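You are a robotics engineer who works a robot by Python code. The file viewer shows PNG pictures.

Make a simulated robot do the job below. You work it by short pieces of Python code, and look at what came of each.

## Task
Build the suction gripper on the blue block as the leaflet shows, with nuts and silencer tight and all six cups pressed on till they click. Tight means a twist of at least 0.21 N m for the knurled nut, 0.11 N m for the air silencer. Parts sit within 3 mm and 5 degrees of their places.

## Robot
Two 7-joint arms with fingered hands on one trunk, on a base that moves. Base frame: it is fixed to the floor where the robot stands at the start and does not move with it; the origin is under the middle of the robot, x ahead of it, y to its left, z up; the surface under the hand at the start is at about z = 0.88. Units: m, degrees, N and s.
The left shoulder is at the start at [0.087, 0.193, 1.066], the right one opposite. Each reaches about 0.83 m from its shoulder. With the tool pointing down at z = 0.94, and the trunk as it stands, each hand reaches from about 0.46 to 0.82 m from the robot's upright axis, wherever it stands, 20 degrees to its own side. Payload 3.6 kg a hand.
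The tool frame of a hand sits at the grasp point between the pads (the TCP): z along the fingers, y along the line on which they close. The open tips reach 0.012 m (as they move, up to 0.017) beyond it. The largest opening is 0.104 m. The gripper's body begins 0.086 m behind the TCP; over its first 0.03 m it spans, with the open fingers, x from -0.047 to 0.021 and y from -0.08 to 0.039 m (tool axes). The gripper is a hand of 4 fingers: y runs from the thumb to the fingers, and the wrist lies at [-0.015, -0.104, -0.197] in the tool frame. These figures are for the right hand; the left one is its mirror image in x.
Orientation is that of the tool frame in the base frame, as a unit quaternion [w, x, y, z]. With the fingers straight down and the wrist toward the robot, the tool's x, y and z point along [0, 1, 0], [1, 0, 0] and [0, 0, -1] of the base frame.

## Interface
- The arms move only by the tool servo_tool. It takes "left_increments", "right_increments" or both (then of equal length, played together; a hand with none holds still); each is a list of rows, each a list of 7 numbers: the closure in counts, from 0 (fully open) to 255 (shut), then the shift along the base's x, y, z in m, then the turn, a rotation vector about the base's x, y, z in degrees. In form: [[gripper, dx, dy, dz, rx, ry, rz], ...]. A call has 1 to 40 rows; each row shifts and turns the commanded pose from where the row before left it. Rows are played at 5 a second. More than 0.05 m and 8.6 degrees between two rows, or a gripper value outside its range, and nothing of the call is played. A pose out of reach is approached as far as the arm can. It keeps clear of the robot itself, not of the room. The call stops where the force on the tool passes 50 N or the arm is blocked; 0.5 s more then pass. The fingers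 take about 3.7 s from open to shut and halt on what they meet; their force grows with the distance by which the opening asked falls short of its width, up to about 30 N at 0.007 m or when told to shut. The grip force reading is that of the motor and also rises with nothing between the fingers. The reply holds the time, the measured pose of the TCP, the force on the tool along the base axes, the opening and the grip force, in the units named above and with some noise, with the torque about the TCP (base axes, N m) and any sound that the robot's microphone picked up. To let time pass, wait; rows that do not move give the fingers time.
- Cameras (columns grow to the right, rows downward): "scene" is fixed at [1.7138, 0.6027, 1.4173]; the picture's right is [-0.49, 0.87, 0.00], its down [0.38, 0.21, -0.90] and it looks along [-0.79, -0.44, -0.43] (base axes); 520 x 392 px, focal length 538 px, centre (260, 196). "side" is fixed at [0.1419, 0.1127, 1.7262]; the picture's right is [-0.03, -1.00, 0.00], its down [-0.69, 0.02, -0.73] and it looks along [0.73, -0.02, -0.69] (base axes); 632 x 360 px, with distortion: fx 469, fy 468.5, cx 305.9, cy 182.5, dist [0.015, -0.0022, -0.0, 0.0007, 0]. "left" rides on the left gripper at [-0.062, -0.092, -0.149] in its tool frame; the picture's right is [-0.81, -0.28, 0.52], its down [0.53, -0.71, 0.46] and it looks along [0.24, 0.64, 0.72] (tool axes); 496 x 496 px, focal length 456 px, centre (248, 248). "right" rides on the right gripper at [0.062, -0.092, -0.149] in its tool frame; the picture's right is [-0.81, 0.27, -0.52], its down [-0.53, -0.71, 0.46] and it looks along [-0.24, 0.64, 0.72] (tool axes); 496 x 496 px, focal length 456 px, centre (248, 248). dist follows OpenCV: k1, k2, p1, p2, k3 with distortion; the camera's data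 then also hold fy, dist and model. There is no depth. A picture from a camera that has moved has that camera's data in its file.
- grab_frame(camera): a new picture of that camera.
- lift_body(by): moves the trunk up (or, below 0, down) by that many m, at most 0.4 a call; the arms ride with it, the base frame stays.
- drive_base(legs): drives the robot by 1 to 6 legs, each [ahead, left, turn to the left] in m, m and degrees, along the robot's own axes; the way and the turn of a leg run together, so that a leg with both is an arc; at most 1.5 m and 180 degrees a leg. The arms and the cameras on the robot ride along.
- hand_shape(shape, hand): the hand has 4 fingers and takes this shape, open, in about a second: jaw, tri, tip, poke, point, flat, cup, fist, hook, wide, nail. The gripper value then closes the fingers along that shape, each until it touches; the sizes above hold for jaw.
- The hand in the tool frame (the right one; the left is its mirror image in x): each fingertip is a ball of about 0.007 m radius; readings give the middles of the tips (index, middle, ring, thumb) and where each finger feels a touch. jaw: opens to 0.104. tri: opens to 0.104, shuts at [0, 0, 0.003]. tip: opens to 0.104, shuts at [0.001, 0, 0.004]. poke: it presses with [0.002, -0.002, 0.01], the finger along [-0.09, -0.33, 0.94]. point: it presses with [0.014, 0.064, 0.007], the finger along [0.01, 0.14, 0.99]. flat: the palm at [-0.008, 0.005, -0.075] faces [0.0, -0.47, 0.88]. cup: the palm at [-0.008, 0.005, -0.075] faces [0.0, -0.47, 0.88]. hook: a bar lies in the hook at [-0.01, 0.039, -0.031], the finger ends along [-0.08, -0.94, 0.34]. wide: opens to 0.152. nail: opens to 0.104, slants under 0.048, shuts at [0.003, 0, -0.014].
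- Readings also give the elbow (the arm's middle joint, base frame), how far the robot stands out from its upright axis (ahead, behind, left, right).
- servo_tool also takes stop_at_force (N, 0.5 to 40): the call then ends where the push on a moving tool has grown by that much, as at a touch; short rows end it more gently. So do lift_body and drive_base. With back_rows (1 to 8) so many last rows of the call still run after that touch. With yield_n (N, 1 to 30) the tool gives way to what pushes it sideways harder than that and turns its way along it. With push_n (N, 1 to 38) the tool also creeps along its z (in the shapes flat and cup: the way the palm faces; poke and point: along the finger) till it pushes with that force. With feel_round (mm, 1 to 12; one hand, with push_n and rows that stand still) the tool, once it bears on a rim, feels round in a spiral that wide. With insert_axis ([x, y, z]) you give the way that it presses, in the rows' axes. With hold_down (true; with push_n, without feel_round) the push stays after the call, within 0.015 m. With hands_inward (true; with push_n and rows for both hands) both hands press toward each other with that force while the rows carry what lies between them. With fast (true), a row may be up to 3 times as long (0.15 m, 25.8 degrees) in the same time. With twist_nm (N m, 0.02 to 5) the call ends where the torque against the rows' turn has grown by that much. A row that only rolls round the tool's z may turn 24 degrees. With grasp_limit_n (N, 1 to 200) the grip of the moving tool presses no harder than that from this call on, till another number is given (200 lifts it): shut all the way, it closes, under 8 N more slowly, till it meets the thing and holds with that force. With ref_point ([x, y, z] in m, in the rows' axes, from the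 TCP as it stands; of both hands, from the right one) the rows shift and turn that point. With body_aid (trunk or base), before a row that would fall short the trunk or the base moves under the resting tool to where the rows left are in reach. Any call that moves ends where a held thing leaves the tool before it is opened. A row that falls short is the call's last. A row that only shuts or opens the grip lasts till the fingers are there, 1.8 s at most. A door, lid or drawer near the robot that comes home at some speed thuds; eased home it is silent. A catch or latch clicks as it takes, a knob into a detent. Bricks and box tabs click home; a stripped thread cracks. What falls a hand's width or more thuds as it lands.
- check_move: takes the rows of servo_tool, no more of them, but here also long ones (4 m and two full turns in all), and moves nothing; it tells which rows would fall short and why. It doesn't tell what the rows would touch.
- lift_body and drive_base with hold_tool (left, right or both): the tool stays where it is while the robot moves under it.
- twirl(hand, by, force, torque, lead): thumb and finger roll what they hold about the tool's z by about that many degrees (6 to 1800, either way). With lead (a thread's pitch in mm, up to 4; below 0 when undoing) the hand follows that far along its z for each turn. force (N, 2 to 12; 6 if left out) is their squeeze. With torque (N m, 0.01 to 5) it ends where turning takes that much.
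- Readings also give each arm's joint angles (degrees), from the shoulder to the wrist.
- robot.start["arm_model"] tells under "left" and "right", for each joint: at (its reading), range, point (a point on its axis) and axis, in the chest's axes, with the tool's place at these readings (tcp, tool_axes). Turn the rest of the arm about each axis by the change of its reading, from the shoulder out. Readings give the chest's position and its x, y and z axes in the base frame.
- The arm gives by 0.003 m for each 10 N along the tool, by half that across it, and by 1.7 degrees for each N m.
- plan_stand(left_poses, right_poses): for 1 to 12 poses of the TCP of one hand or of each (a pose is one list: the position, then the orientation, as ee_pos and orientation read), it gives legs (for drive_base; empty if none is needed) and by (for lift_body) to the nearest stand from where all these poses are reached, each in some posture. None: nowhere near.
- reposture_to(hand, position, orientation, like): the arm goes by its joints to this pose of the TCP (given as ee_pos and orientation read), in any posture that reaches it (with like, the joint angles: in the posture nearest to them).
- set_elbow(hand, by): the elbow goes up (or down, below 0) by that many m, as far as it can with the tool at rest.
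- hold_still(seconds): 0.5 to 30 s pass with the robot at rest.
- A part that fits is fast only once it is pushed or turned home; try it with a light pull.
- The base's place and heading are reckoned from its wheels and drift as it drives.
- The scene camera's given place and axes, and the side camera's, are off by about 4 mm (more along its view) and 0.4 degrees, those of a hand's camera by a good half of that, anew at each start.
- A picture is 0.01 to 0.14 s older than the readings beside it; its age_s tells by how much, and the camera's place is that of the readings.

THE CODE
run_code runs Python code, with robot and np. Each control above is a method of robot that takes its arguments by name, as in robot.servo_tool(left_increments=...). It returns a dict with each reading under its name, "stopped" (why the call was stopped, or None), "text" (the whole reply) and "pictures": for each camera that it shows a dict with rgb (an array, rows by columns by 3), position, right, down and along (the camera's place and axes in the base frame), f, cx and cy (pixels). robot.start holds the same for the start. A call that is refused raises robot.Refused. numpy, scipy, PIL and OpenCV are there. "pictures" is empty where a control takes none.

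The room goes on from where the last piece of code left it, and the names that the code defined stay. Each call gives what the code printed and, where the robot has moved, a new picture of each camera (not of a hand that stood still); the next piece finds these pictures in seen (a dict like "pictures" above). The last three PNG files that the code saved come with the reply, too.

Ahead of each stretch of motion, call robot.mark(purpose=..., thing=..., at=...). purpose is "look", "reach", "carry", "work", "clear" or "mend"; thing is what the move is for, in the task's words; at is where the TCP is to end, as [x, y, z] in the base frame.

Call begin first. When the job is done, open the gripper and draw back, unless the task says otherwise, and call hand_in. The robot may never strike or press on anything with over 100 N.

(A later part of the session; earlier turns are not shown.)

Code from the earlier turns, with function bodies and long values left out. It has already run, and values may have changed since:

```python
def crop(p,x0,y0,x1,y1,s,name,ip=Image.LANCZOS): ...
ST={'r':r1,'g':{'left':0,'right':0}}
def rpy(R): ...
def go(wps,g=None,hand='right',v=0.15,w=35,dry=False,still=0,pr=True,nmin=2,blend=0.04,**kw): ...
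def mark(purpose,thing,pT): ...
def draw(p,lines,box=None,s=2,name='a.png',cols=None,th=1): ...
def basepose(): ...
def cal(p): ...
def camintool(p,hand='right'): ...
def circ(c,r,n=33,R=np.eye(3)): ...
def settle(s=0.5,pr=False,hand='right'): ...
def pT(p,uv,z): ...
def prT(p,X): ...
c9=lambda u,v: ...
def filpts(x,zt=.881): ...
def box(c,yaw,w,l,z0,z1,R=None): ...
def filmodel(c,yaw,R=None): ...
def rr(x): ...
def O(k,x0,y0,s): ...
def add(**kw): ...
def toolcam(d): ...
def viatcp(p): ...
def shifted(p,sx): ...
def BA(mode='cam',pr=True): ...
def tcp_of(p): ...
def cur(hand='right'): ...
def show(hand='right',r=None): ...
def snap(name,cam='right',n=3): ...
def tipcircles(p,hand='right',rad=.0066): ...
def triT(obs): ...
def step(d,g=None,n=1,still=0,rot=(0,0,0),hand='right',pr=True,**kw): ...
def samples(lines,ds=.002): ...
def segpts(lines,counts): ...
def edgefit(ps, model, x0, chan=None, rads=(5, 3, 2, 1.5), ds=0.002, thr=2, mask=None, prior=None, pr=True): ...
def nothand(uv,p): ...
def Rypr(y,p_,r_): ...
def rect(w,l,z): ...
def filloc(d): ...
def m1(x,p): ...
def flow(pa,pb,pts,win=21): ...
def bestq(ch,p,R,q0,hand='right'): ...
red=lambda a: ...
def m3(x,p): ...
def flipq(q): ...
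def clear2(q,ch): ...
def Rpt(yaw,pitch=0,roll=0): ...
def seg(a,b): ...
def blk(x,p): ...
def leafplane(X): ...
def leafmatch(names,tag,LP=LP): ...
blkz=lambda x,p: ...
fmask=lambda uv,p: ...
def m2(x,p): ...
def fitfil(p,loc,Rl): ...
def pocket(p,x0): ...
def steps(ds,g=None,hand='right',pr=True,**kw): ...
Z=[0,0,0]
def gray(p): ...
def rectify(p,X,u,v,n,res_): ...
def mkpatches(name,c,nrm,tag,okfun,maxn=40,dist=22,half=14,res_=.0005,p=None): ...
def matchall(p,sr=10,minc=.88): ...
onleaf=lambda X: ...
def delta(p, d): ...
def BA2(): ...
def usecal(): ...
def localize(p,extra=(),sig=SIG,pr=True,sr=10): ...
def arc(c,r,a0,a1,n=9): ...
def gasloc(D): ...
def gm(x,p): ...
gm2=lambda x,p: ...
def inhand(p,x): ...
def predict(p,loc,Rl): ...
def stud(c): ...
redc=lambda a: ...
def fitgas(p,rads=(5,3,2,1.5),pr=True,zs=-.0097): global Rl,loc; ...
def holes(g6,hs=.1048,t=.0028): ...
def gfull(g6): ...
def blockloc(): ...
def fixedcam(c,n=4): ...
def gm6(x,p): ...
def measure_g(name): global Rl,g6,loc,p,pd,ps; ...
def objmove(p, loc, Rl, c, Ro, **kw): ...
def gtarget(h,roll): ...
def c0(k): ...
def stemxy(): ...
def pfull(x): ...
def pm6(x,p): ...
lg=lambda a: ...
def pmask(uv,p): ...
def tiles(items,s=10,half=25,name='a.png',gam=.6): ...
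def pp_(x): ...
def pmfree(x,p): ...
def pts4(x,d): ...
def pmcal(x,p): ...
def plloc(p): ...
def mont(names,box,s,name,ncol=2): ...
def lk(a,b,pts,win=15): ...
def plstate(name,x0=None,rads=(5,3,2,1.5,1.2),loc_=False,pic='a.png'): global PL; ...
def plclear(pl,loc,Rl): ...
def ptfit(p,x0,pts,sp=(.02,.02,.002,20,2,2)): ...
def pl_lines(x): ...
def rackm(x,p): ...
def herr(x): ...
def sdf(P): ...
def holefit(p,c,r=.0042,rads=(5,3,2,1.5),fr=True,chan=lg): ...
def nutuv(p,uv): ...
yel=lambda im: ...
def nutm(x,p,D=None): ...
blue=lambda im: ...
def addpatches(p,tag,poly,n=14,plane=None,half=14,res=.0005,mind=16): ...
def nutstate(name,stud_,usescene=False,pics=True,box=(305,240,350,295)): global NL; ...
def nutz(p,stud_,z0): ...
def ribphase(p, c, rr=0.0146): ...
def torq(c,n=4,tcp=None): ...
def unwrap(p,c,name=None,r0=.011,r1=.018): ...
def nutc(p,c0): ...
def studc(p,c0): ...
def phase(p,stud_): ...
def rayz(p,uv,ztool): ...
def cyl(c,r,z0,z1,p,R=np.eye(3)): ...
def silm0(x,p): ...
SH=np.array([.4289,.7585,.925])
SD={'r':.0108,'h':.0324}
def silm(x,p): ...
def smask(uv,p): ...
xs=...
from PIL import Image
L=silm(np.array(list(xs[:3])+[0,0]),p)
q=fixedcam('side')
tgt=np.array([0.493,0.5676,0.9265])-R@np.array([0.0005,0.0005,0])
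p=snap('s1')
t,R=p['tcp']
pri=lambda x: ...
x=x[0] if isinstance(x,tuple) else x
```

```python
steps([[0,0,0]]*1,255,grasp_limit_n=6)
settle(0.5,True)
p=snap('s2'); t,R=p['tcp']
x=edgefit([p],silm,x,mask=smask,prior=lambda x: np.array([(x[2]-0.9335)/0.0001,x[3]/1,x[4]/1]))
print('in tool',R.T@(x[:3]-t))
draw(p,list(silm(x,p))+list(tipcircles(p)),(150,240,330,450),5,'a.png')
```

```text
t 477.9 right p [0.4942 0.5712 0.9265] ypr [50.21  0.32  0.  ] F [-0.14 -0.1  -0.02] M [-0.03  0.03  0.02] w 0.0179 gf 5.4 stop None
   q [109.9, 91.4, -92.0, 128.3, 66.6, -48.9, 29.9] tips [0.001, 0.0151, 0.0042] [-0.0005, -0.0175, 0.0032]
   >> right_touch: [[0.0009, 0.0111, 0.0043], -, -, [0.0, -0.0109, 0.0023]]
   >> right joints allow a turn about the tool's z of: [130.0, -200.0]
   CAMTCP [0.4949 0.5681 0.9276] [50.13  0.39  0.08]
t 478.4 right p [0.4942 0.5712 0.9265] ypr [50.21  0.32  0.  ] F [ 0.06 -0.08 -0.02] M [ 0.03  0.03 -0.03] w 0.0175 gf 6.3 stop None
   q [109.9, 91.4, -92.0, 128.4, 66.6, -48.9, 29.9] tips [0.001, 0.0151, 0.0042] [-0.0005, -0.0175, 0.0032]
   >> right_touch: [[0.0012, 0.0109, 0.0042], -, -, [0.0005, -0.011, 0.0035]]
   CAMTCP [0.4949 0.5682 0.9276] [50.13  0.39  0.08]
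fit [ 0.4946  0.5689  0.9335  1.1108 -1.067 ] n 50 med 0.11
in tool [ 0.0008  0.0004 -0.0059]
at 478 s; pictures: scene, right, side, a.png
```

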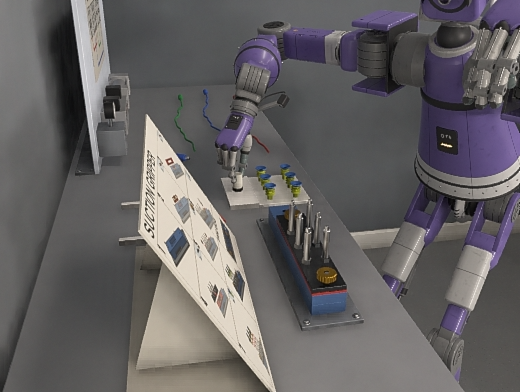

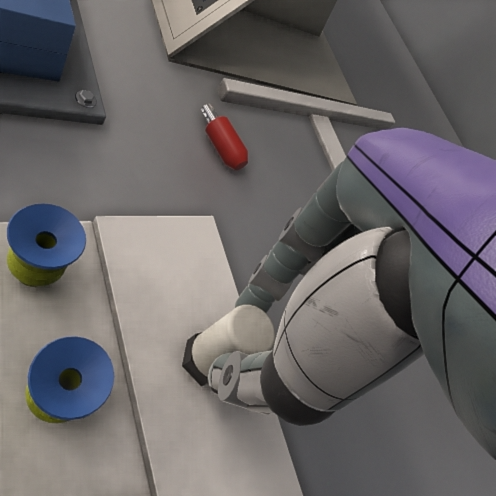

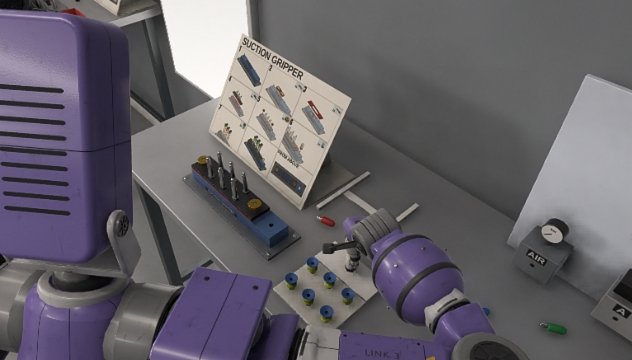

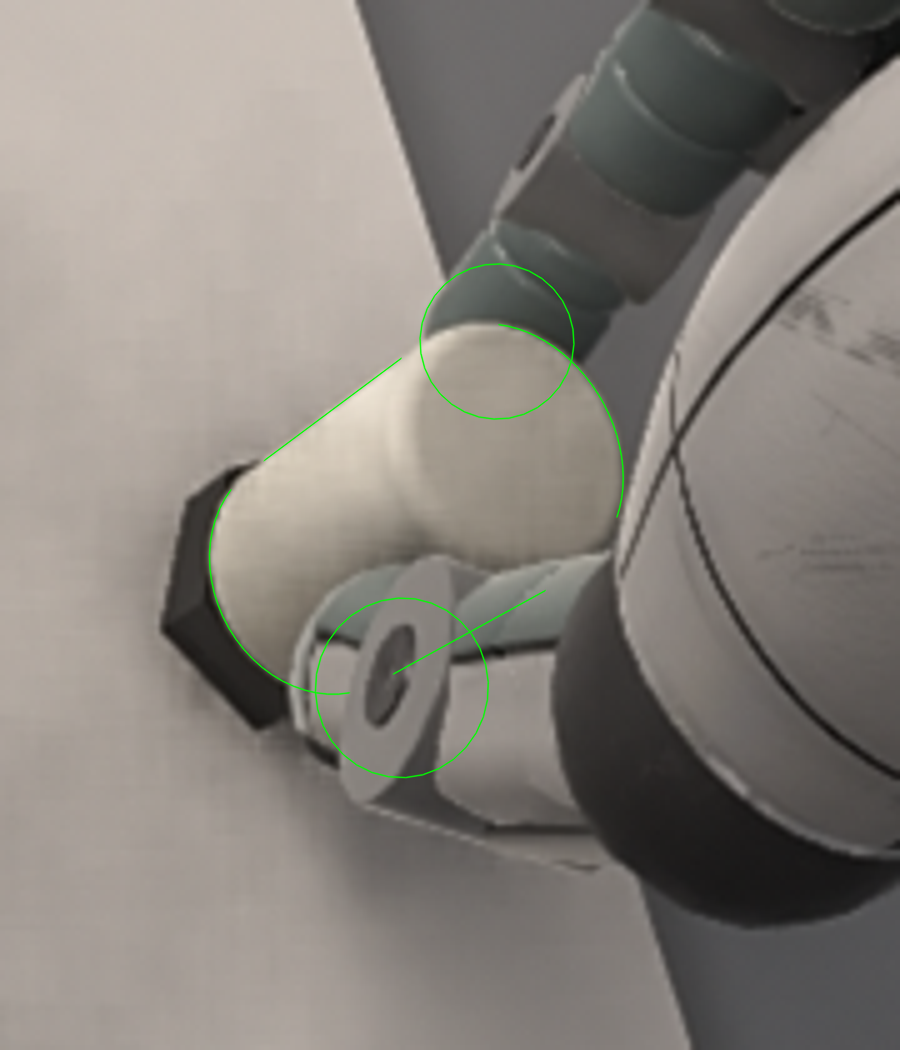

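```python
mark('carry','air silencer',np.array([SH[0],SH[1],0.972]))
steps([[0,0,0.003],[0,0,0.005],[0,0,0.007],[0,0,0.01],[0,0,0.015],[0,0,0.015],[0,0,0.008]],255)
p=snap('s3'); t,R=p['tcp']
c=t+R@np.array([0.0008,0.0004,-0.0059])
x=edgefit([p],silm,np.r_[c,x[3:]],mask=smask,prior=lambda x: np.array([(x[2]-c[2])/0.0001,x[3]/1,x[4]/1]))
print('in tool',R.T@(x[:3]-t))
draw(p,list(silm(x,p))+list(tipcircles(p)),(150,240,330,450),5,'a.png')
q=fixedcam('scene'); u=prT(q,c); print(u)
u=np.array(u).ravel()
crop(q,int(u[0])-30,int(u[1])-25,int(u[0])+30,int(u[1])+45,12,'b.png')
```

```text
t 480.3 right p [0.4949 0.5681 0.9899] ypr [50.21  0.32  0.  ] F [ 0.67  0.61 -0.5 ] M [0.02 0.01 0.03] w 0.0175 gf 6.3 stop None
   q [114.8, 92.4, -83.5, 129.1, 77.4, -58.7, 25.6] tips [0.001, 0.0151, 0.0042] [-0.0005, -0.0175, 0.0032]
   >> right_touch: [[0.0014, 0.0104, 0.004], -, -, [-0.0005, -0.0113, 0.0027]]
   >> right joints allow a turn about the tool's z of: [130.0, -200.0]
   CAMTCP [0.4954 0.567  0.9911] [50.14  0.27  0.04]
fit [ 0.4953  0.5678  0.997   1.4337 -1.1601] n 50 med 0.1
in tool [ 0.0007  0.0005 -0.0059]
[[236.7951 147.149 ]]
at 480 s; pictures: scene, right, side, a.png, b.png
```

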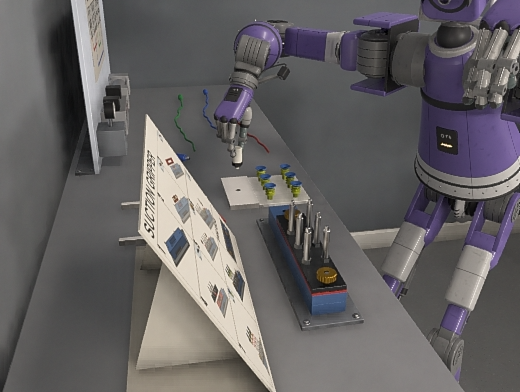

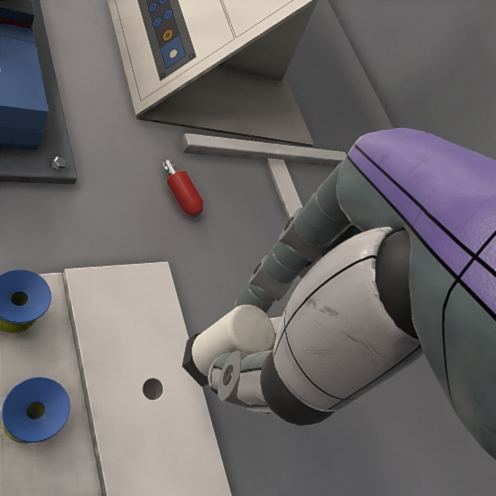

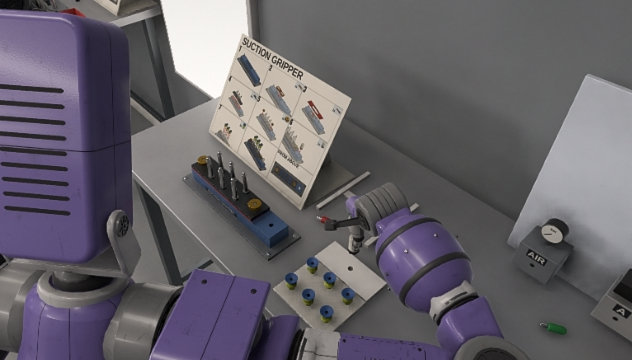

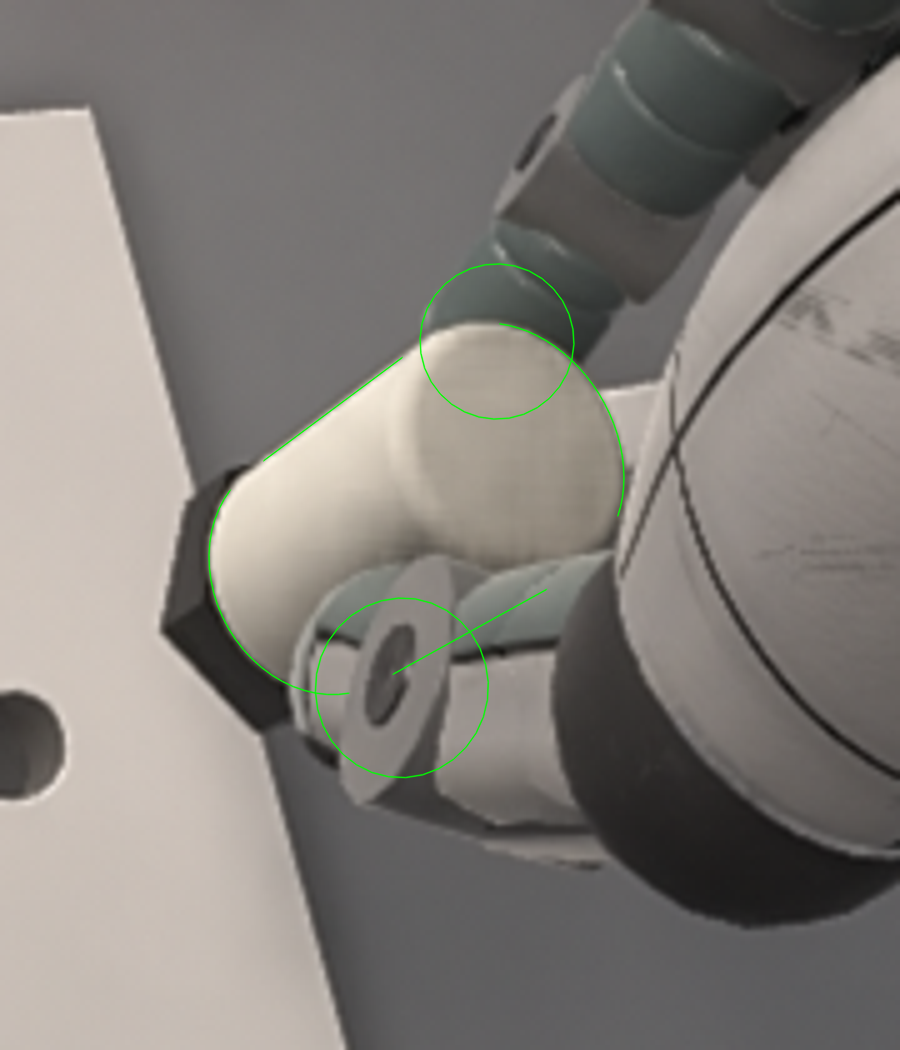

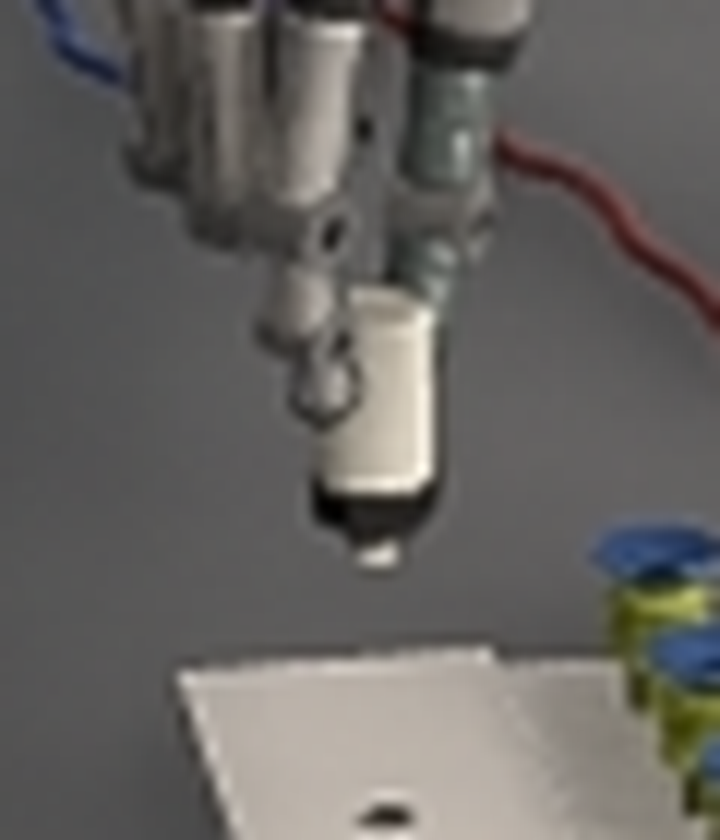

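```python
print(holefit(p,np.array([0.4945,0.568,0.8915]),0.006))
loc=R.T@(x[:3]-t); print(loc)
tgt=np.array([SH[0],SH[1],0.988])-Rpt(50)@np.array([0.0007,0.0,0])
go([(tgt,Rpt(50))],255,v=0.15,dry=True)
```

```text
(array([0.4943, 0.5684, 0.8915]), np.float64(0.005847154730758028))
[ 0.0007  0.0005 -0.0059]
sim rows 9 worst (0.08, 'block', 'palm', 6) err 0.0001 marg 12 q [116.  55. -84. 127.  59. -74.  61.]
every row is in reach
at 480 s; pictures: scene, side
```

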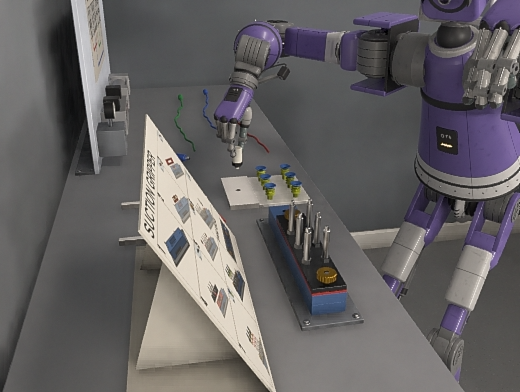

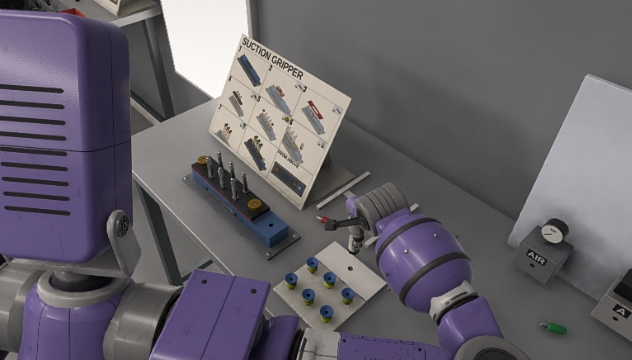

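```python
tgt=np.array([SH[0],SH[1],0.988])-Rpt(45)@np.array([0.0007,0.0,0])
go([(tgt,Rpt(45))],255,v=0.15)
settle(0.5)
p=snap('s4'); o=localize(p); print(type(o))
t,R=p['tcp']; print(t,rpy(R))
c=t+R@loc
x=edgefit([p],silm,np.r_[c,x[3:]],mask=smask,prior=lambda x: np.array([(x[2]-c[2])/0.0001,x[3]/1,x[4]/1]))
print('in tool',R.T@(x[:3]-t))
draw(p,list(silm(x,p))+[circ(SH,0.00545)],(130,240,330,450),5,'a.png')
q=fixedcam('scene'); u=prT(q,c)
u=np.array(u).ravel()
draw(q,[circ(SH,0.00545),seg(SH,SH+Z*0.075)],(int(u[0])-30,int(u[1])-15,int(u[0])+30,int(u[1])+55),12,'b.png')
```

```text
t 482.6 right p [0.4292 0.7603 0.9867] ypr [45.03 -0.17 -0.16] F [0.26 0.3  0.9 ] M [-0.01  0.03  0.02] w 0.0175 gf 5.8 stop None
   q [114.5, 52.5, -83.9, 127.5, 56.5, -78.7, 67.4] tips [0.001, 0.0151, 0.0042] [-0.0005, -0.0175, 0.0032]
   >> right_touch: [[0.0023, 0.0112, 0.0041], -, -, [-0.0006, -0.0111, 0.0028]]
   >> right joints allow a turn about the tool's z of: [110.0, -220.0]
   CAMTCP [0.4286 0.7578 0.9865] [44.9  -0.05 -0.18]
loc n 23 d [ 1.2  1.3 -0.3  3.7 -1.2 -0.9] rms 0.09 sd [0.25 0.12 0.22]
<class 'dict'>
[0.4286 0.758  0.9867] [44.9531 -0.0887 -0.1564]
fit [ 0.4284  0.7589  0.9926  1.1492 -0.8271] n 50 med 0.11
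in tool [ 0.0007  0.0005 -0.0059]
Traceback (most recent call last):
  File "code164", line 12, in <module>
    draw(q,[circ(SH,0.00545),seg(SH,SH+Z*0.075)],(int(u[0])-30,int(u[1])-15,int(u[0])+30,int(u[1])+55),12,'b.png')
                                       ~^~~~~~
TypeError: can't multiply sequence by non-int of type 'float'
at 483 s; pictures: scene, right, side, a.png
```

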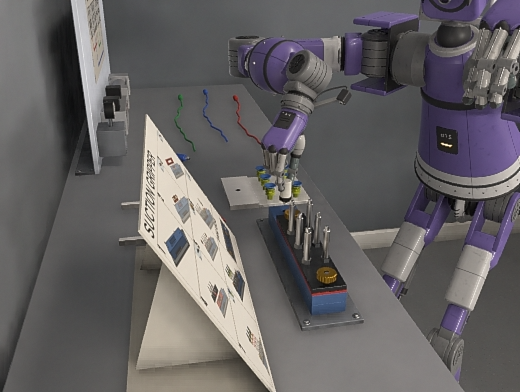

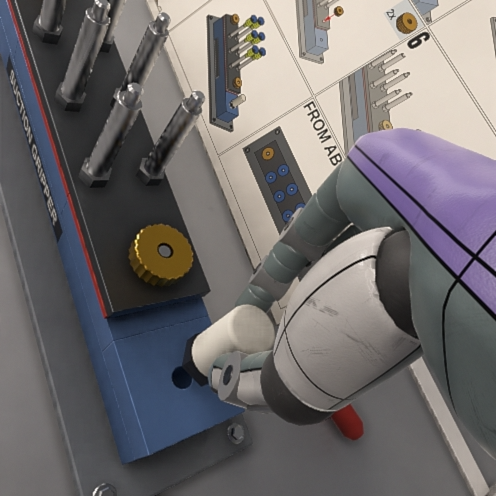

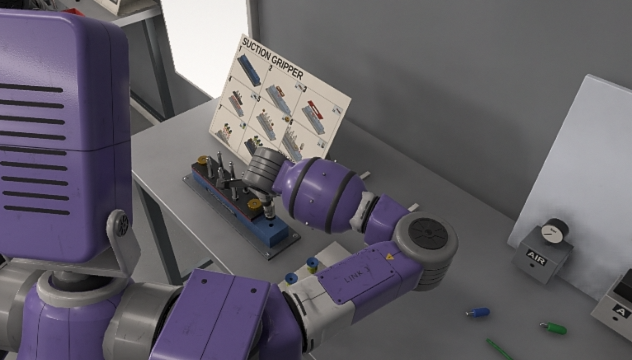

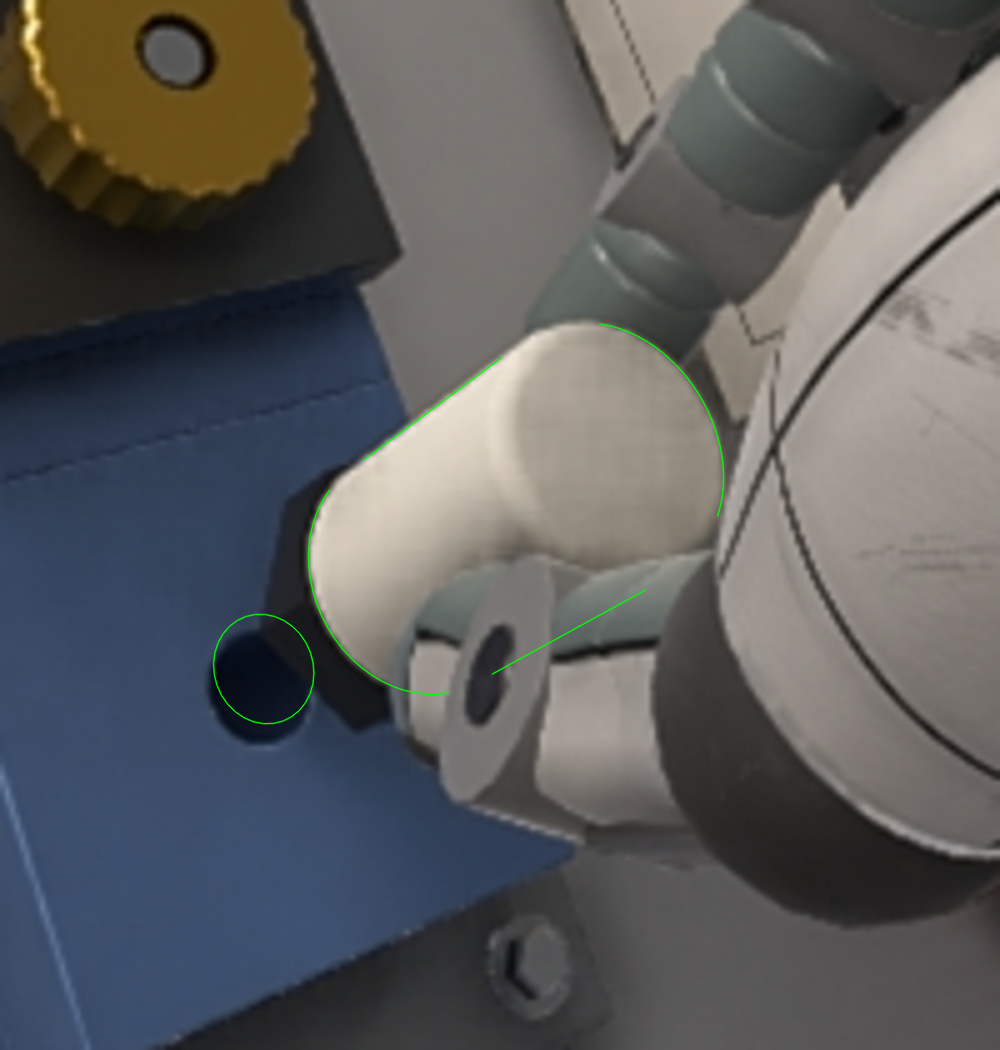

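```python
Zv=np.array([0,0,1.])
def silfit(o,x0=None,loc_=None,pr=True):
    t,R=o['tcp']; c=t+R@(loc if loc_ is None else loc_)
    return edgefit([o],silm,np.r_[c,1,-1] if x0 is None else np.r_[c,x0[3:]],mask=smask,prior=lambda x: np.array([(x[2]-c[2])/0.0001,x[3]/2,x[4]/2]),pr=pr)
print(o['tcp'][0],rpy(o['tcp'][1]))
x=silfit(o)
Ls=silm(x,o)
for l in Ls: print(np.shape(l), np.array(l)[0], np.array(l)[-1])
print(holefit(o,SH,0.00545,fr=False))
draw(o,list(Ls)+[circ(SH,0.00545)],(130,240,330,450),5,'a.png')
q=fixedcam('scene'); u=prT(q,x[:3])
u=np.array(u).ravel()
draw(q,[circ(SH,0.00545),seg(SH,SH+Zv*0.075)],(int(u[0])-30,int(u[1])-15,int(u[0])+30,int(u[1])+55),12,'b.png')
q2=fixedcam('side'); u=np.array(prT(q2,SH)).ravel()
draw(q2,[circ(SH,0.00545),seg(SH,SH+Zv*0.075)],(int(u[0])-30,int(u[1])-45,int(u[0])+30,int(u[1])+25),12,'c.png')
```

```text
[0.4298 0.7593 0.9865] [44.8983 -0.2864 -0.0547]
fit [ 0.4297  0.7601  0.9924  1.0819 -0.6352] n 50 med 0.11
(2, 3) [0.4303 0.7491 0.9631] [0.4308 0.7494 0.9875]
(2, 3) [0.4259 0.7701 0.9629] [0.4263 0.7704 0.9873]
(25, 3) [0.4365 0.7524 0.9923] [0.4329 0.7699 0.9922]
(25, 3) [0.4234 0.769  0.96  ] [0.4274 0.7491 0.9601]
(array([0.429 , 0.7584, 0.925 ]), np.float64(0.0054497877791788735))
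at 483 s; pictures: a.png, b.png, c.png
```

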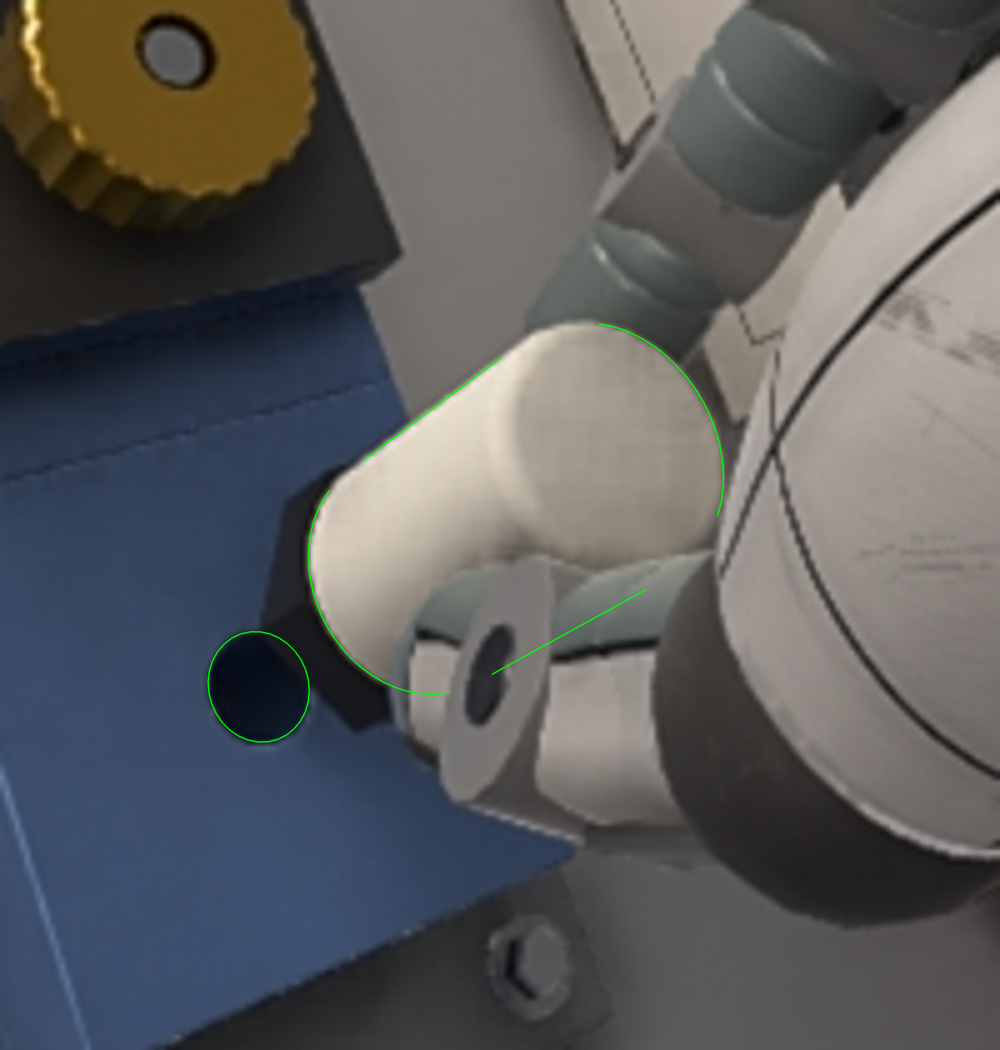

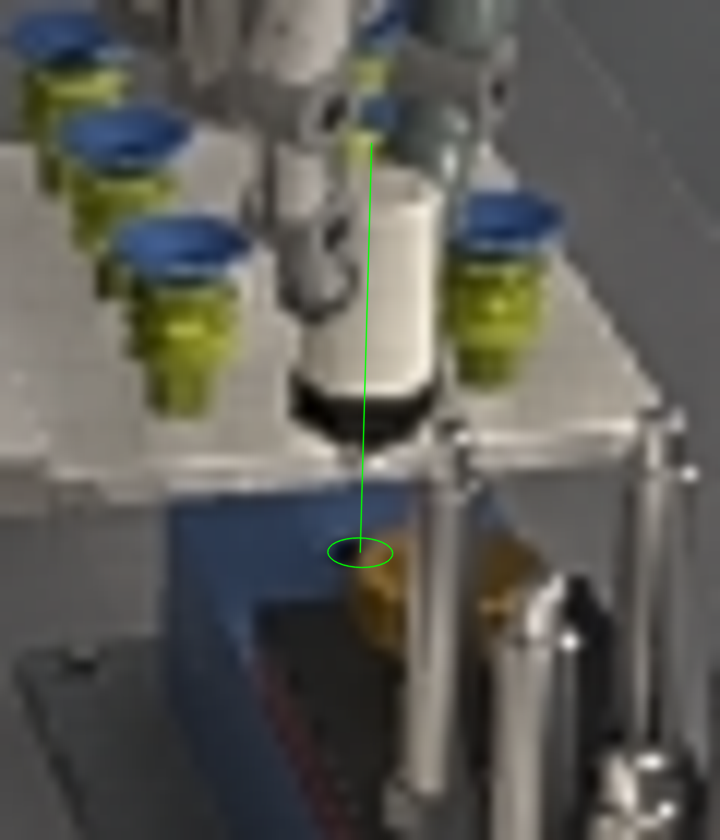

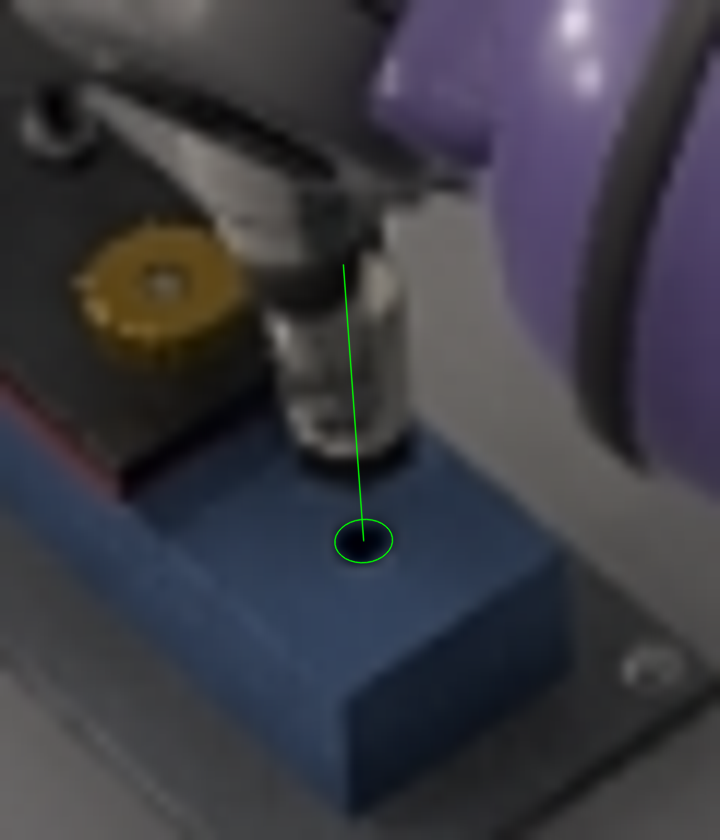

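```python
steps([[-0.0001,-0.0005,-0.003],[-0.0001,-0.0005,-0.004],[0,-0.0004,-0.003],[0,0,-0.002]],255,stop_at_force=2.5)
settle(0.5,True)
o=localize(snap('s5')); print(o['tcp'][0],rpy(o['tcp'][1]))
x=silfit(o,x)
def fixviews(c=SH,h=0.075,r=0.00545):
    q=fixedcam('scene'); u=np.array(prT(q,c)).ravel()
    draw(q,[circ(c,r),seg(c,c+Zv*h)],(int(u[0])-30,int(u[1])-50,int(u[0])+30,int(u[1])+15),12,'b.png')
    q2=fixedcam('side'); u=np.array(prT(q2,c)).ravel()
    draw(q2,[circ(c,r),seg(c,c+Zv*h)],(int(u[0])-30,int(u[1])-45,int(u[0])+30,int(u[1])+20),12,'c.png')
    a=Image.open('b.png');b=Image.open('c.png'); im=Image.new('RGB',(a.width+b.width,a.height)); im.paste(a,(0,0)); im.paste(b,(a.width,0))
    import os; os.remove('c.png'); im.save('b.png')
fixviews()
```

```text
t 484.2 right p [0.427  0.7604 0.9748] ypr [45.03 -0.25 -0.07] F [0.02 0.78 0.8 ] M [ 0.02 -0.02  0.03] w 0.0175 gf 6.2 stop None
   q [112.9, 52.6, -84.6, 127.8, 54.4, -77.9, 67.9] tips [0.001, 0.0151, 0.0042] [-0.0005, -0.0175, 0.0032]
   >> right_touch: [[0.001, 0.0109, 0.0038], -, -, [-0.0005, -0.0109, 0.0022]]
   >> right joints allow a turn about the tool's z of: [110.0, -220.0]
   CAMTCP [0.4281 0.7587 0.9741] [44.85 -0.2  -0.24]
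t 484.7 right p [0.4269 0.7604 0.975 ] ypr [45.03 -0.25 -0.07] F [ 0.17 -0.15 -0.19] M [0.01 0.   0.04] w 0.0175 gf 6.4 stop None
   q [112.9, 52.7, -84.6, 127.8, 54.4, -77.9, 67.9] tips [0.001, 0.0151, 0.0042] [-0.0005, -0.0175, 0.0032]
   >> right_touch: [[0.0013, 0.0106, 0.003], -, -, [-0.0002, -0.0119, 0.003]]
   CAMTCP [0.428  0.7588 0.9743] [44.87 -0.21 -0.23]
loc n 20 d [ 0.7  0.1 -0.   3.   0.2 -0.6] rms 0.06 sd [0.23 0.13 0.2 ]
[0.4287 0.7588 0.9743] [44.834 -0.323 -0.099]
fit [ 0.4284  0.7597  0.9802  0.808  -0.7781] n 50 med 0.12
at 485 s; pictures: scene, right, side, b.png
```

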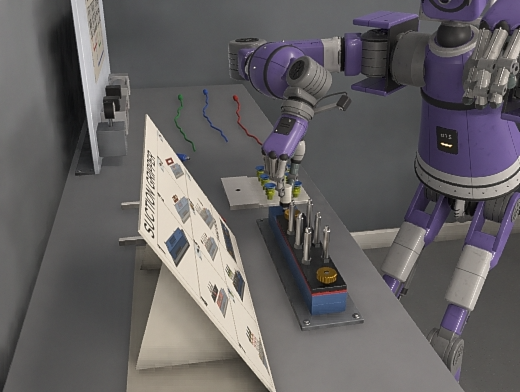

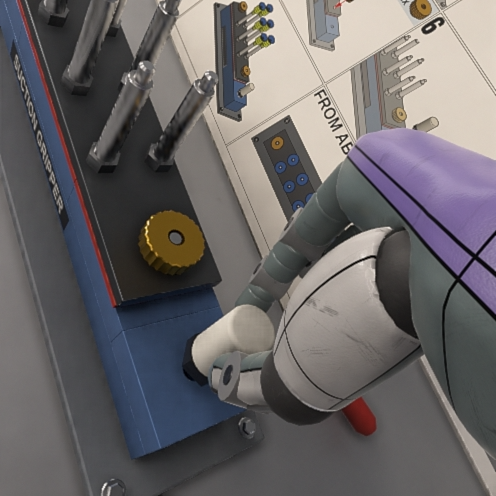

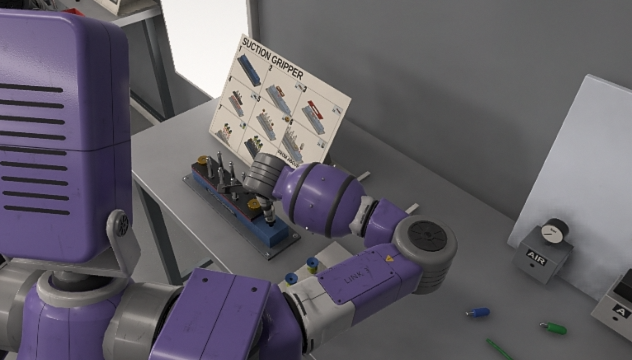

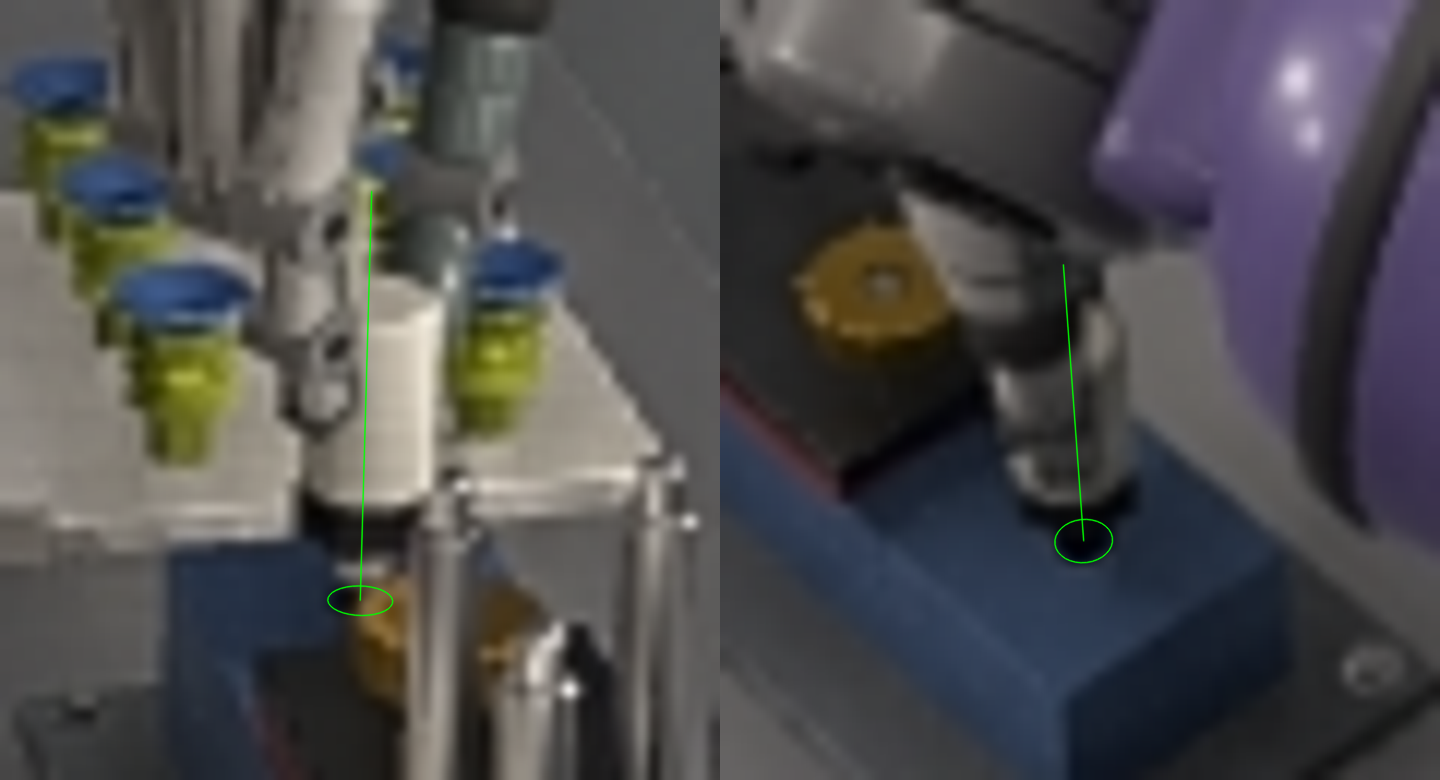

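```python
steps([[0.0006,-0.0004,-0.0005],[0.0004,-0.0003,-0.001]]+[[0,0,-0.001]]*10,255,stop_at_force=2.0)
settle(0.5,True)
o=localize(snap('s6')); t,R=o['tcp']; print(t,rpy(R))
x=silfit(o,x); print(R.T@(x[:3]-t))
draw(o,list(silm(x,o))+[circ(SH,0.00545)],(130,240,330,450),5,'a.png')
fixviews()
```

```text
t 487.9 right p [0.4277 0.7584 0.9644] ypr [45.11 -0.25 -0.07] F [-0.28 -0.02  1.5 ] M [ 0.02 -0.01 -0.01] w 0.0172 gf 5.9 stop stopped in row 12 (right hand): the force on the tool changed by as much as was asked; the commanded pose now lies on the row's line, as far along as the tool got
   q [111.6, 52.9, -85.1, 127.8, 52.8, -77.0, 68.1] tips [0.001, 0.0151, 0.0042] [-0.0005, -0.0175, 0.0032]
   >> right_touch: [[0.0008, 0.0111, 0.0039], -, -, [-0.0004, -0.011, 0.0022]]
   >> right joints allow a turn about the tool's z of: [110.0, -220.0]
   >> stopped in row 12 (right hand): the force on the tool changed by as much as was asked; the commanded pose now lies on the row's line, as far along as the tool got
   CAMTCP [0.4295 0.7591 0.9654] [44.98 -0.34 -0.16]
t 488.4 right p [0.4278 0.7584 0.9644] ypr [45.03 -0.25 -0.07] F [-0.73 -0.02  1.52] M [ 0.02  0.01 -0.02] w 0.0172 gf 6.1 stop None
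   q [111.6, 52.9, -85.1, 127.8, 52.8, -77.0, 68.1] tips [0.001, 0.0151, 0.0042] [-0.0005, -0.0175, 0.0032]
   >> right_touch: [[0.0006, 0.0105, 0.0037], -, -, [-0.0013, -0.0109, 0.0029]]
   CAMTCP [0.4295 0.7591 0.9654] [44.98 -0.34 -0.16]
loc n 20 d [ 0.1 -1.3 -1.1  1.5  0.1 -1.1] rms 0.06 sd [0.24 0.13 0.19]
[0.4296 0.7579 0.9644] [44.9128 -0.3908 -0.0975]
fit [ 0.4295  0.7586  0.9703  1.0596 -0.2607] n 50 med 0.12
[ 0.0005  0.0005 -0.0059]
at 488 s; pictures: scene, right, side, a.png, b.png
```

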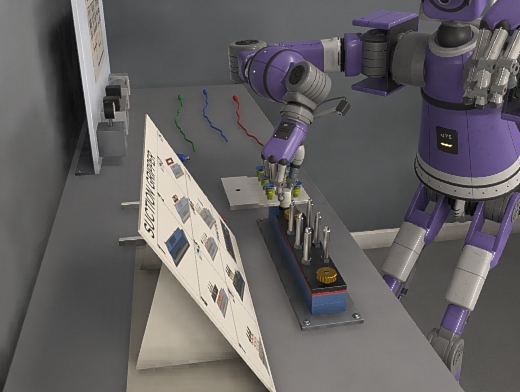

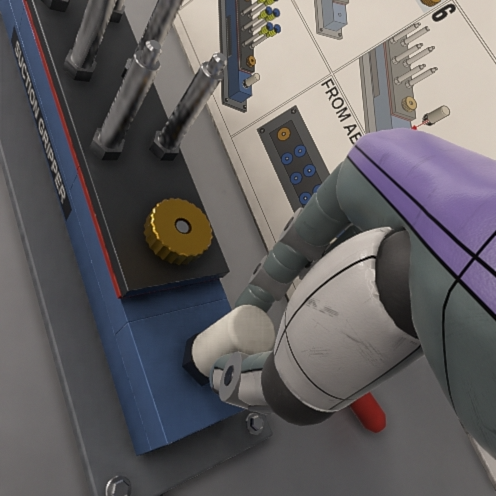

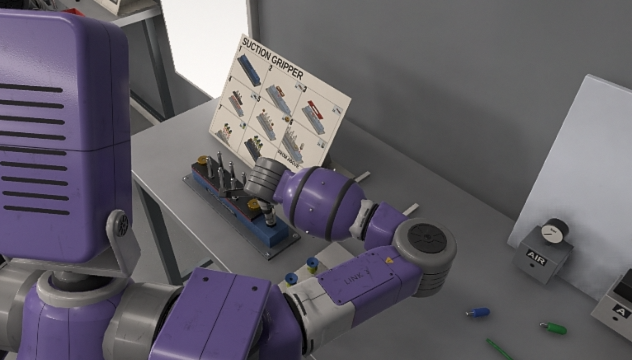

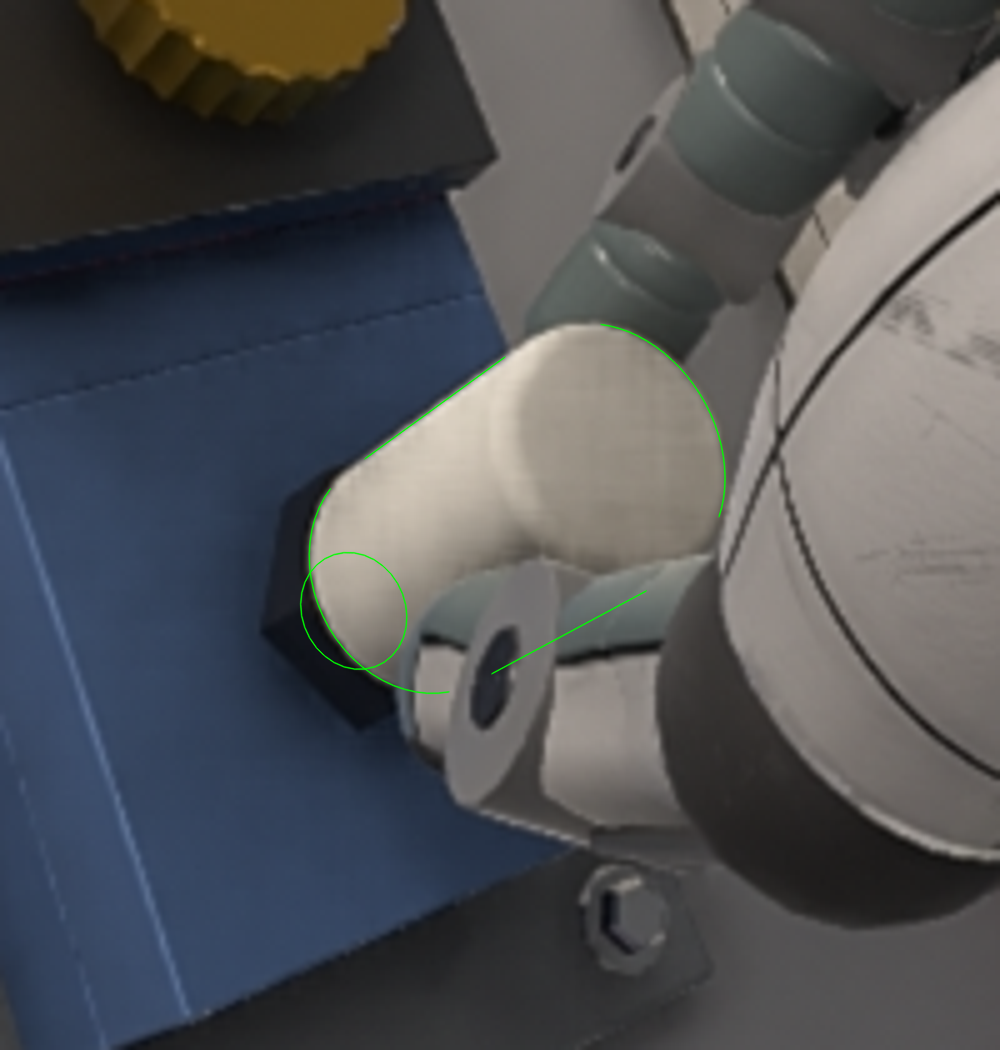

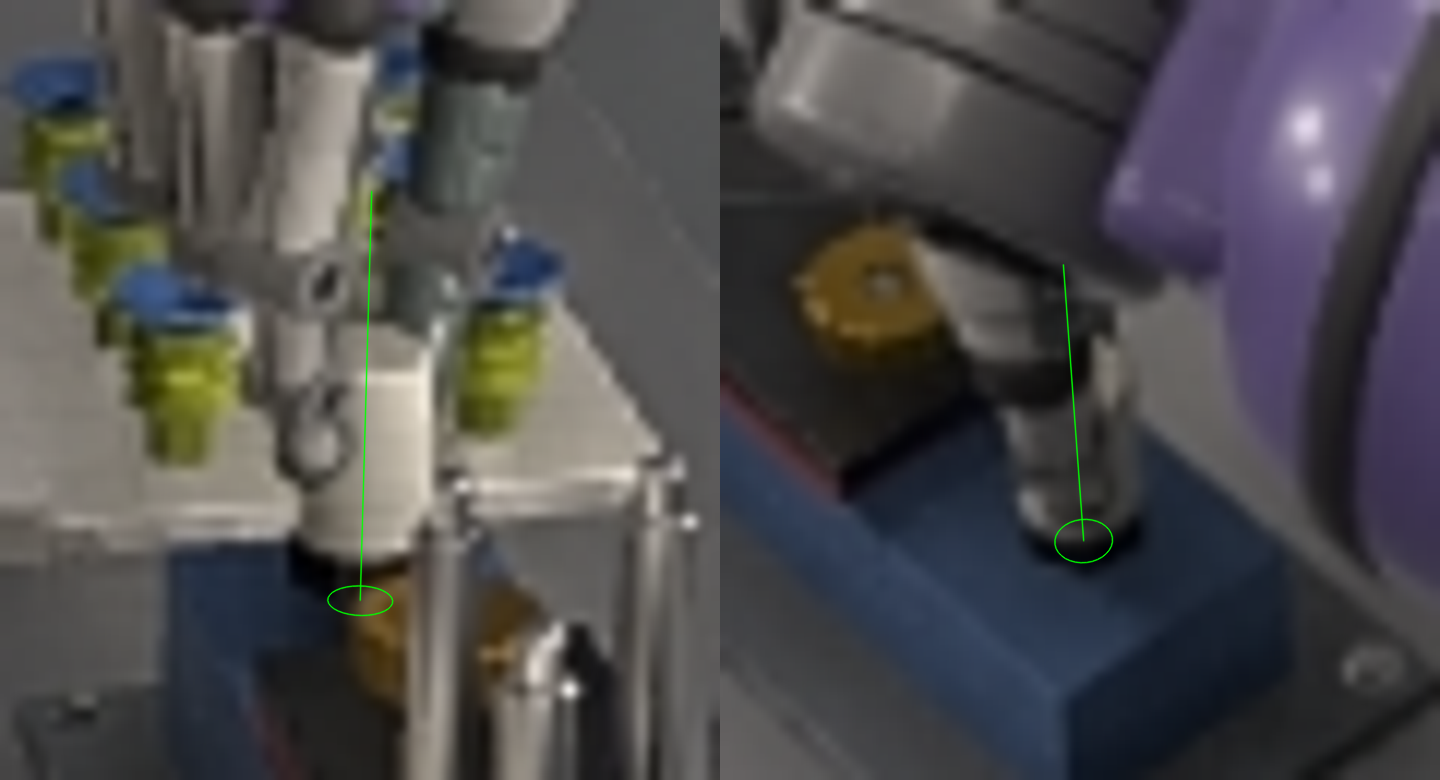

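```python
mark('work','air silencer',np.array([SH[0],SH[1],0.960]))
r=robot.twirl(hand='right',by=180,force=5,lead=1.5,torque=0.05); ST['r']=r; show(); print(r['text'][-600:])
o=localize(snap('s7')); t,R=o['tcp']; print(t,rpy(R))
def silz(o,z0):
    # axis fixed on hole, free z
    return edgefit([o],silm,np.array([0.4293,0.7586,z0,0.8,-0.2]),mask=smask,prior=lambda x: np.array([(x[0]-0.4293)/0.0002,(x[1]-0.7586)/0.0002,(x[3]-.8)/.5,(x[4]+.2)/.5]))
x=silz(o,0.9697); print(R.T@(x[:3]-t))
draw(o,list(silm(x,o)),(130,240,330,450),5,'a.png')
```

```text
t 499.2 right p [0.4281 0.7583 0.9639] ypr [45.03 -0.25 -0.07] F [-0.49 -0.11 -0.7 ] M [-0.01 -0.01 -0.01] w 0.0244 gf 0.1 stop None
   q [111.5, 52.9, -85.2, 127.8, 52.7, -77.0, 68.1] tips [0.0073, 0.0196, 0.0038] [-0.0072, -0.02, 0.0029]
   >> fingers rolled: 177.0
   >> strokes: 5
   CAMTCP [0.4297 0.7589 0.965 ] [44.96 -0.31 -0.17]
01, 0.0, -0.01]
right_width: 0.0244
right_grasp_force: 0.1
right_shape: tip
right_fingertips: [[0.0073, 0.0196, 0.0038], [-0.009, -0.0023, -0.0505], [-0.0247, -0.0059, -0.0599], [-0.0072, -0.02, 0.0029]]
right_joint angles: [111.5, 52.9, -85.2, 127.8, 52.7, -77.0, 68.1]
right_elbow: [0.5837, -0.0675, 1.1511]
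trunk travel left (down, up): [-0.406, 0.13]
robot x, y, heading: [0.4117, 0.4052, -13.9]
stands out: [0.599, 0.26, 0.48, 0.488]
chest position: [0.4623, 0.3966, 1.1819]
chest axes: [[0.859, -0.2123, -0.4659], [0.24, 0.9708, 0.0], [0.4523, -0.1118, 0.8848]]
fingers rolled: 177.0
strokes: 5
loc n 20 d [ 0.2 -1.2 -1.2  1.6  0.3 -1. ] rms 0.06 sd [0.24 0.13 0.19]
[0.4299 0.7577 0.9638] [44.9018 -0.3612 -0.0922]
fit [ 0.4293  0.7586  0.9695  0.9028 -0.5147] n 65 med 0.13
[ 0.001   0.0002 -0.0057]
at 499 s; pictures: scene, right, side, a.png
```

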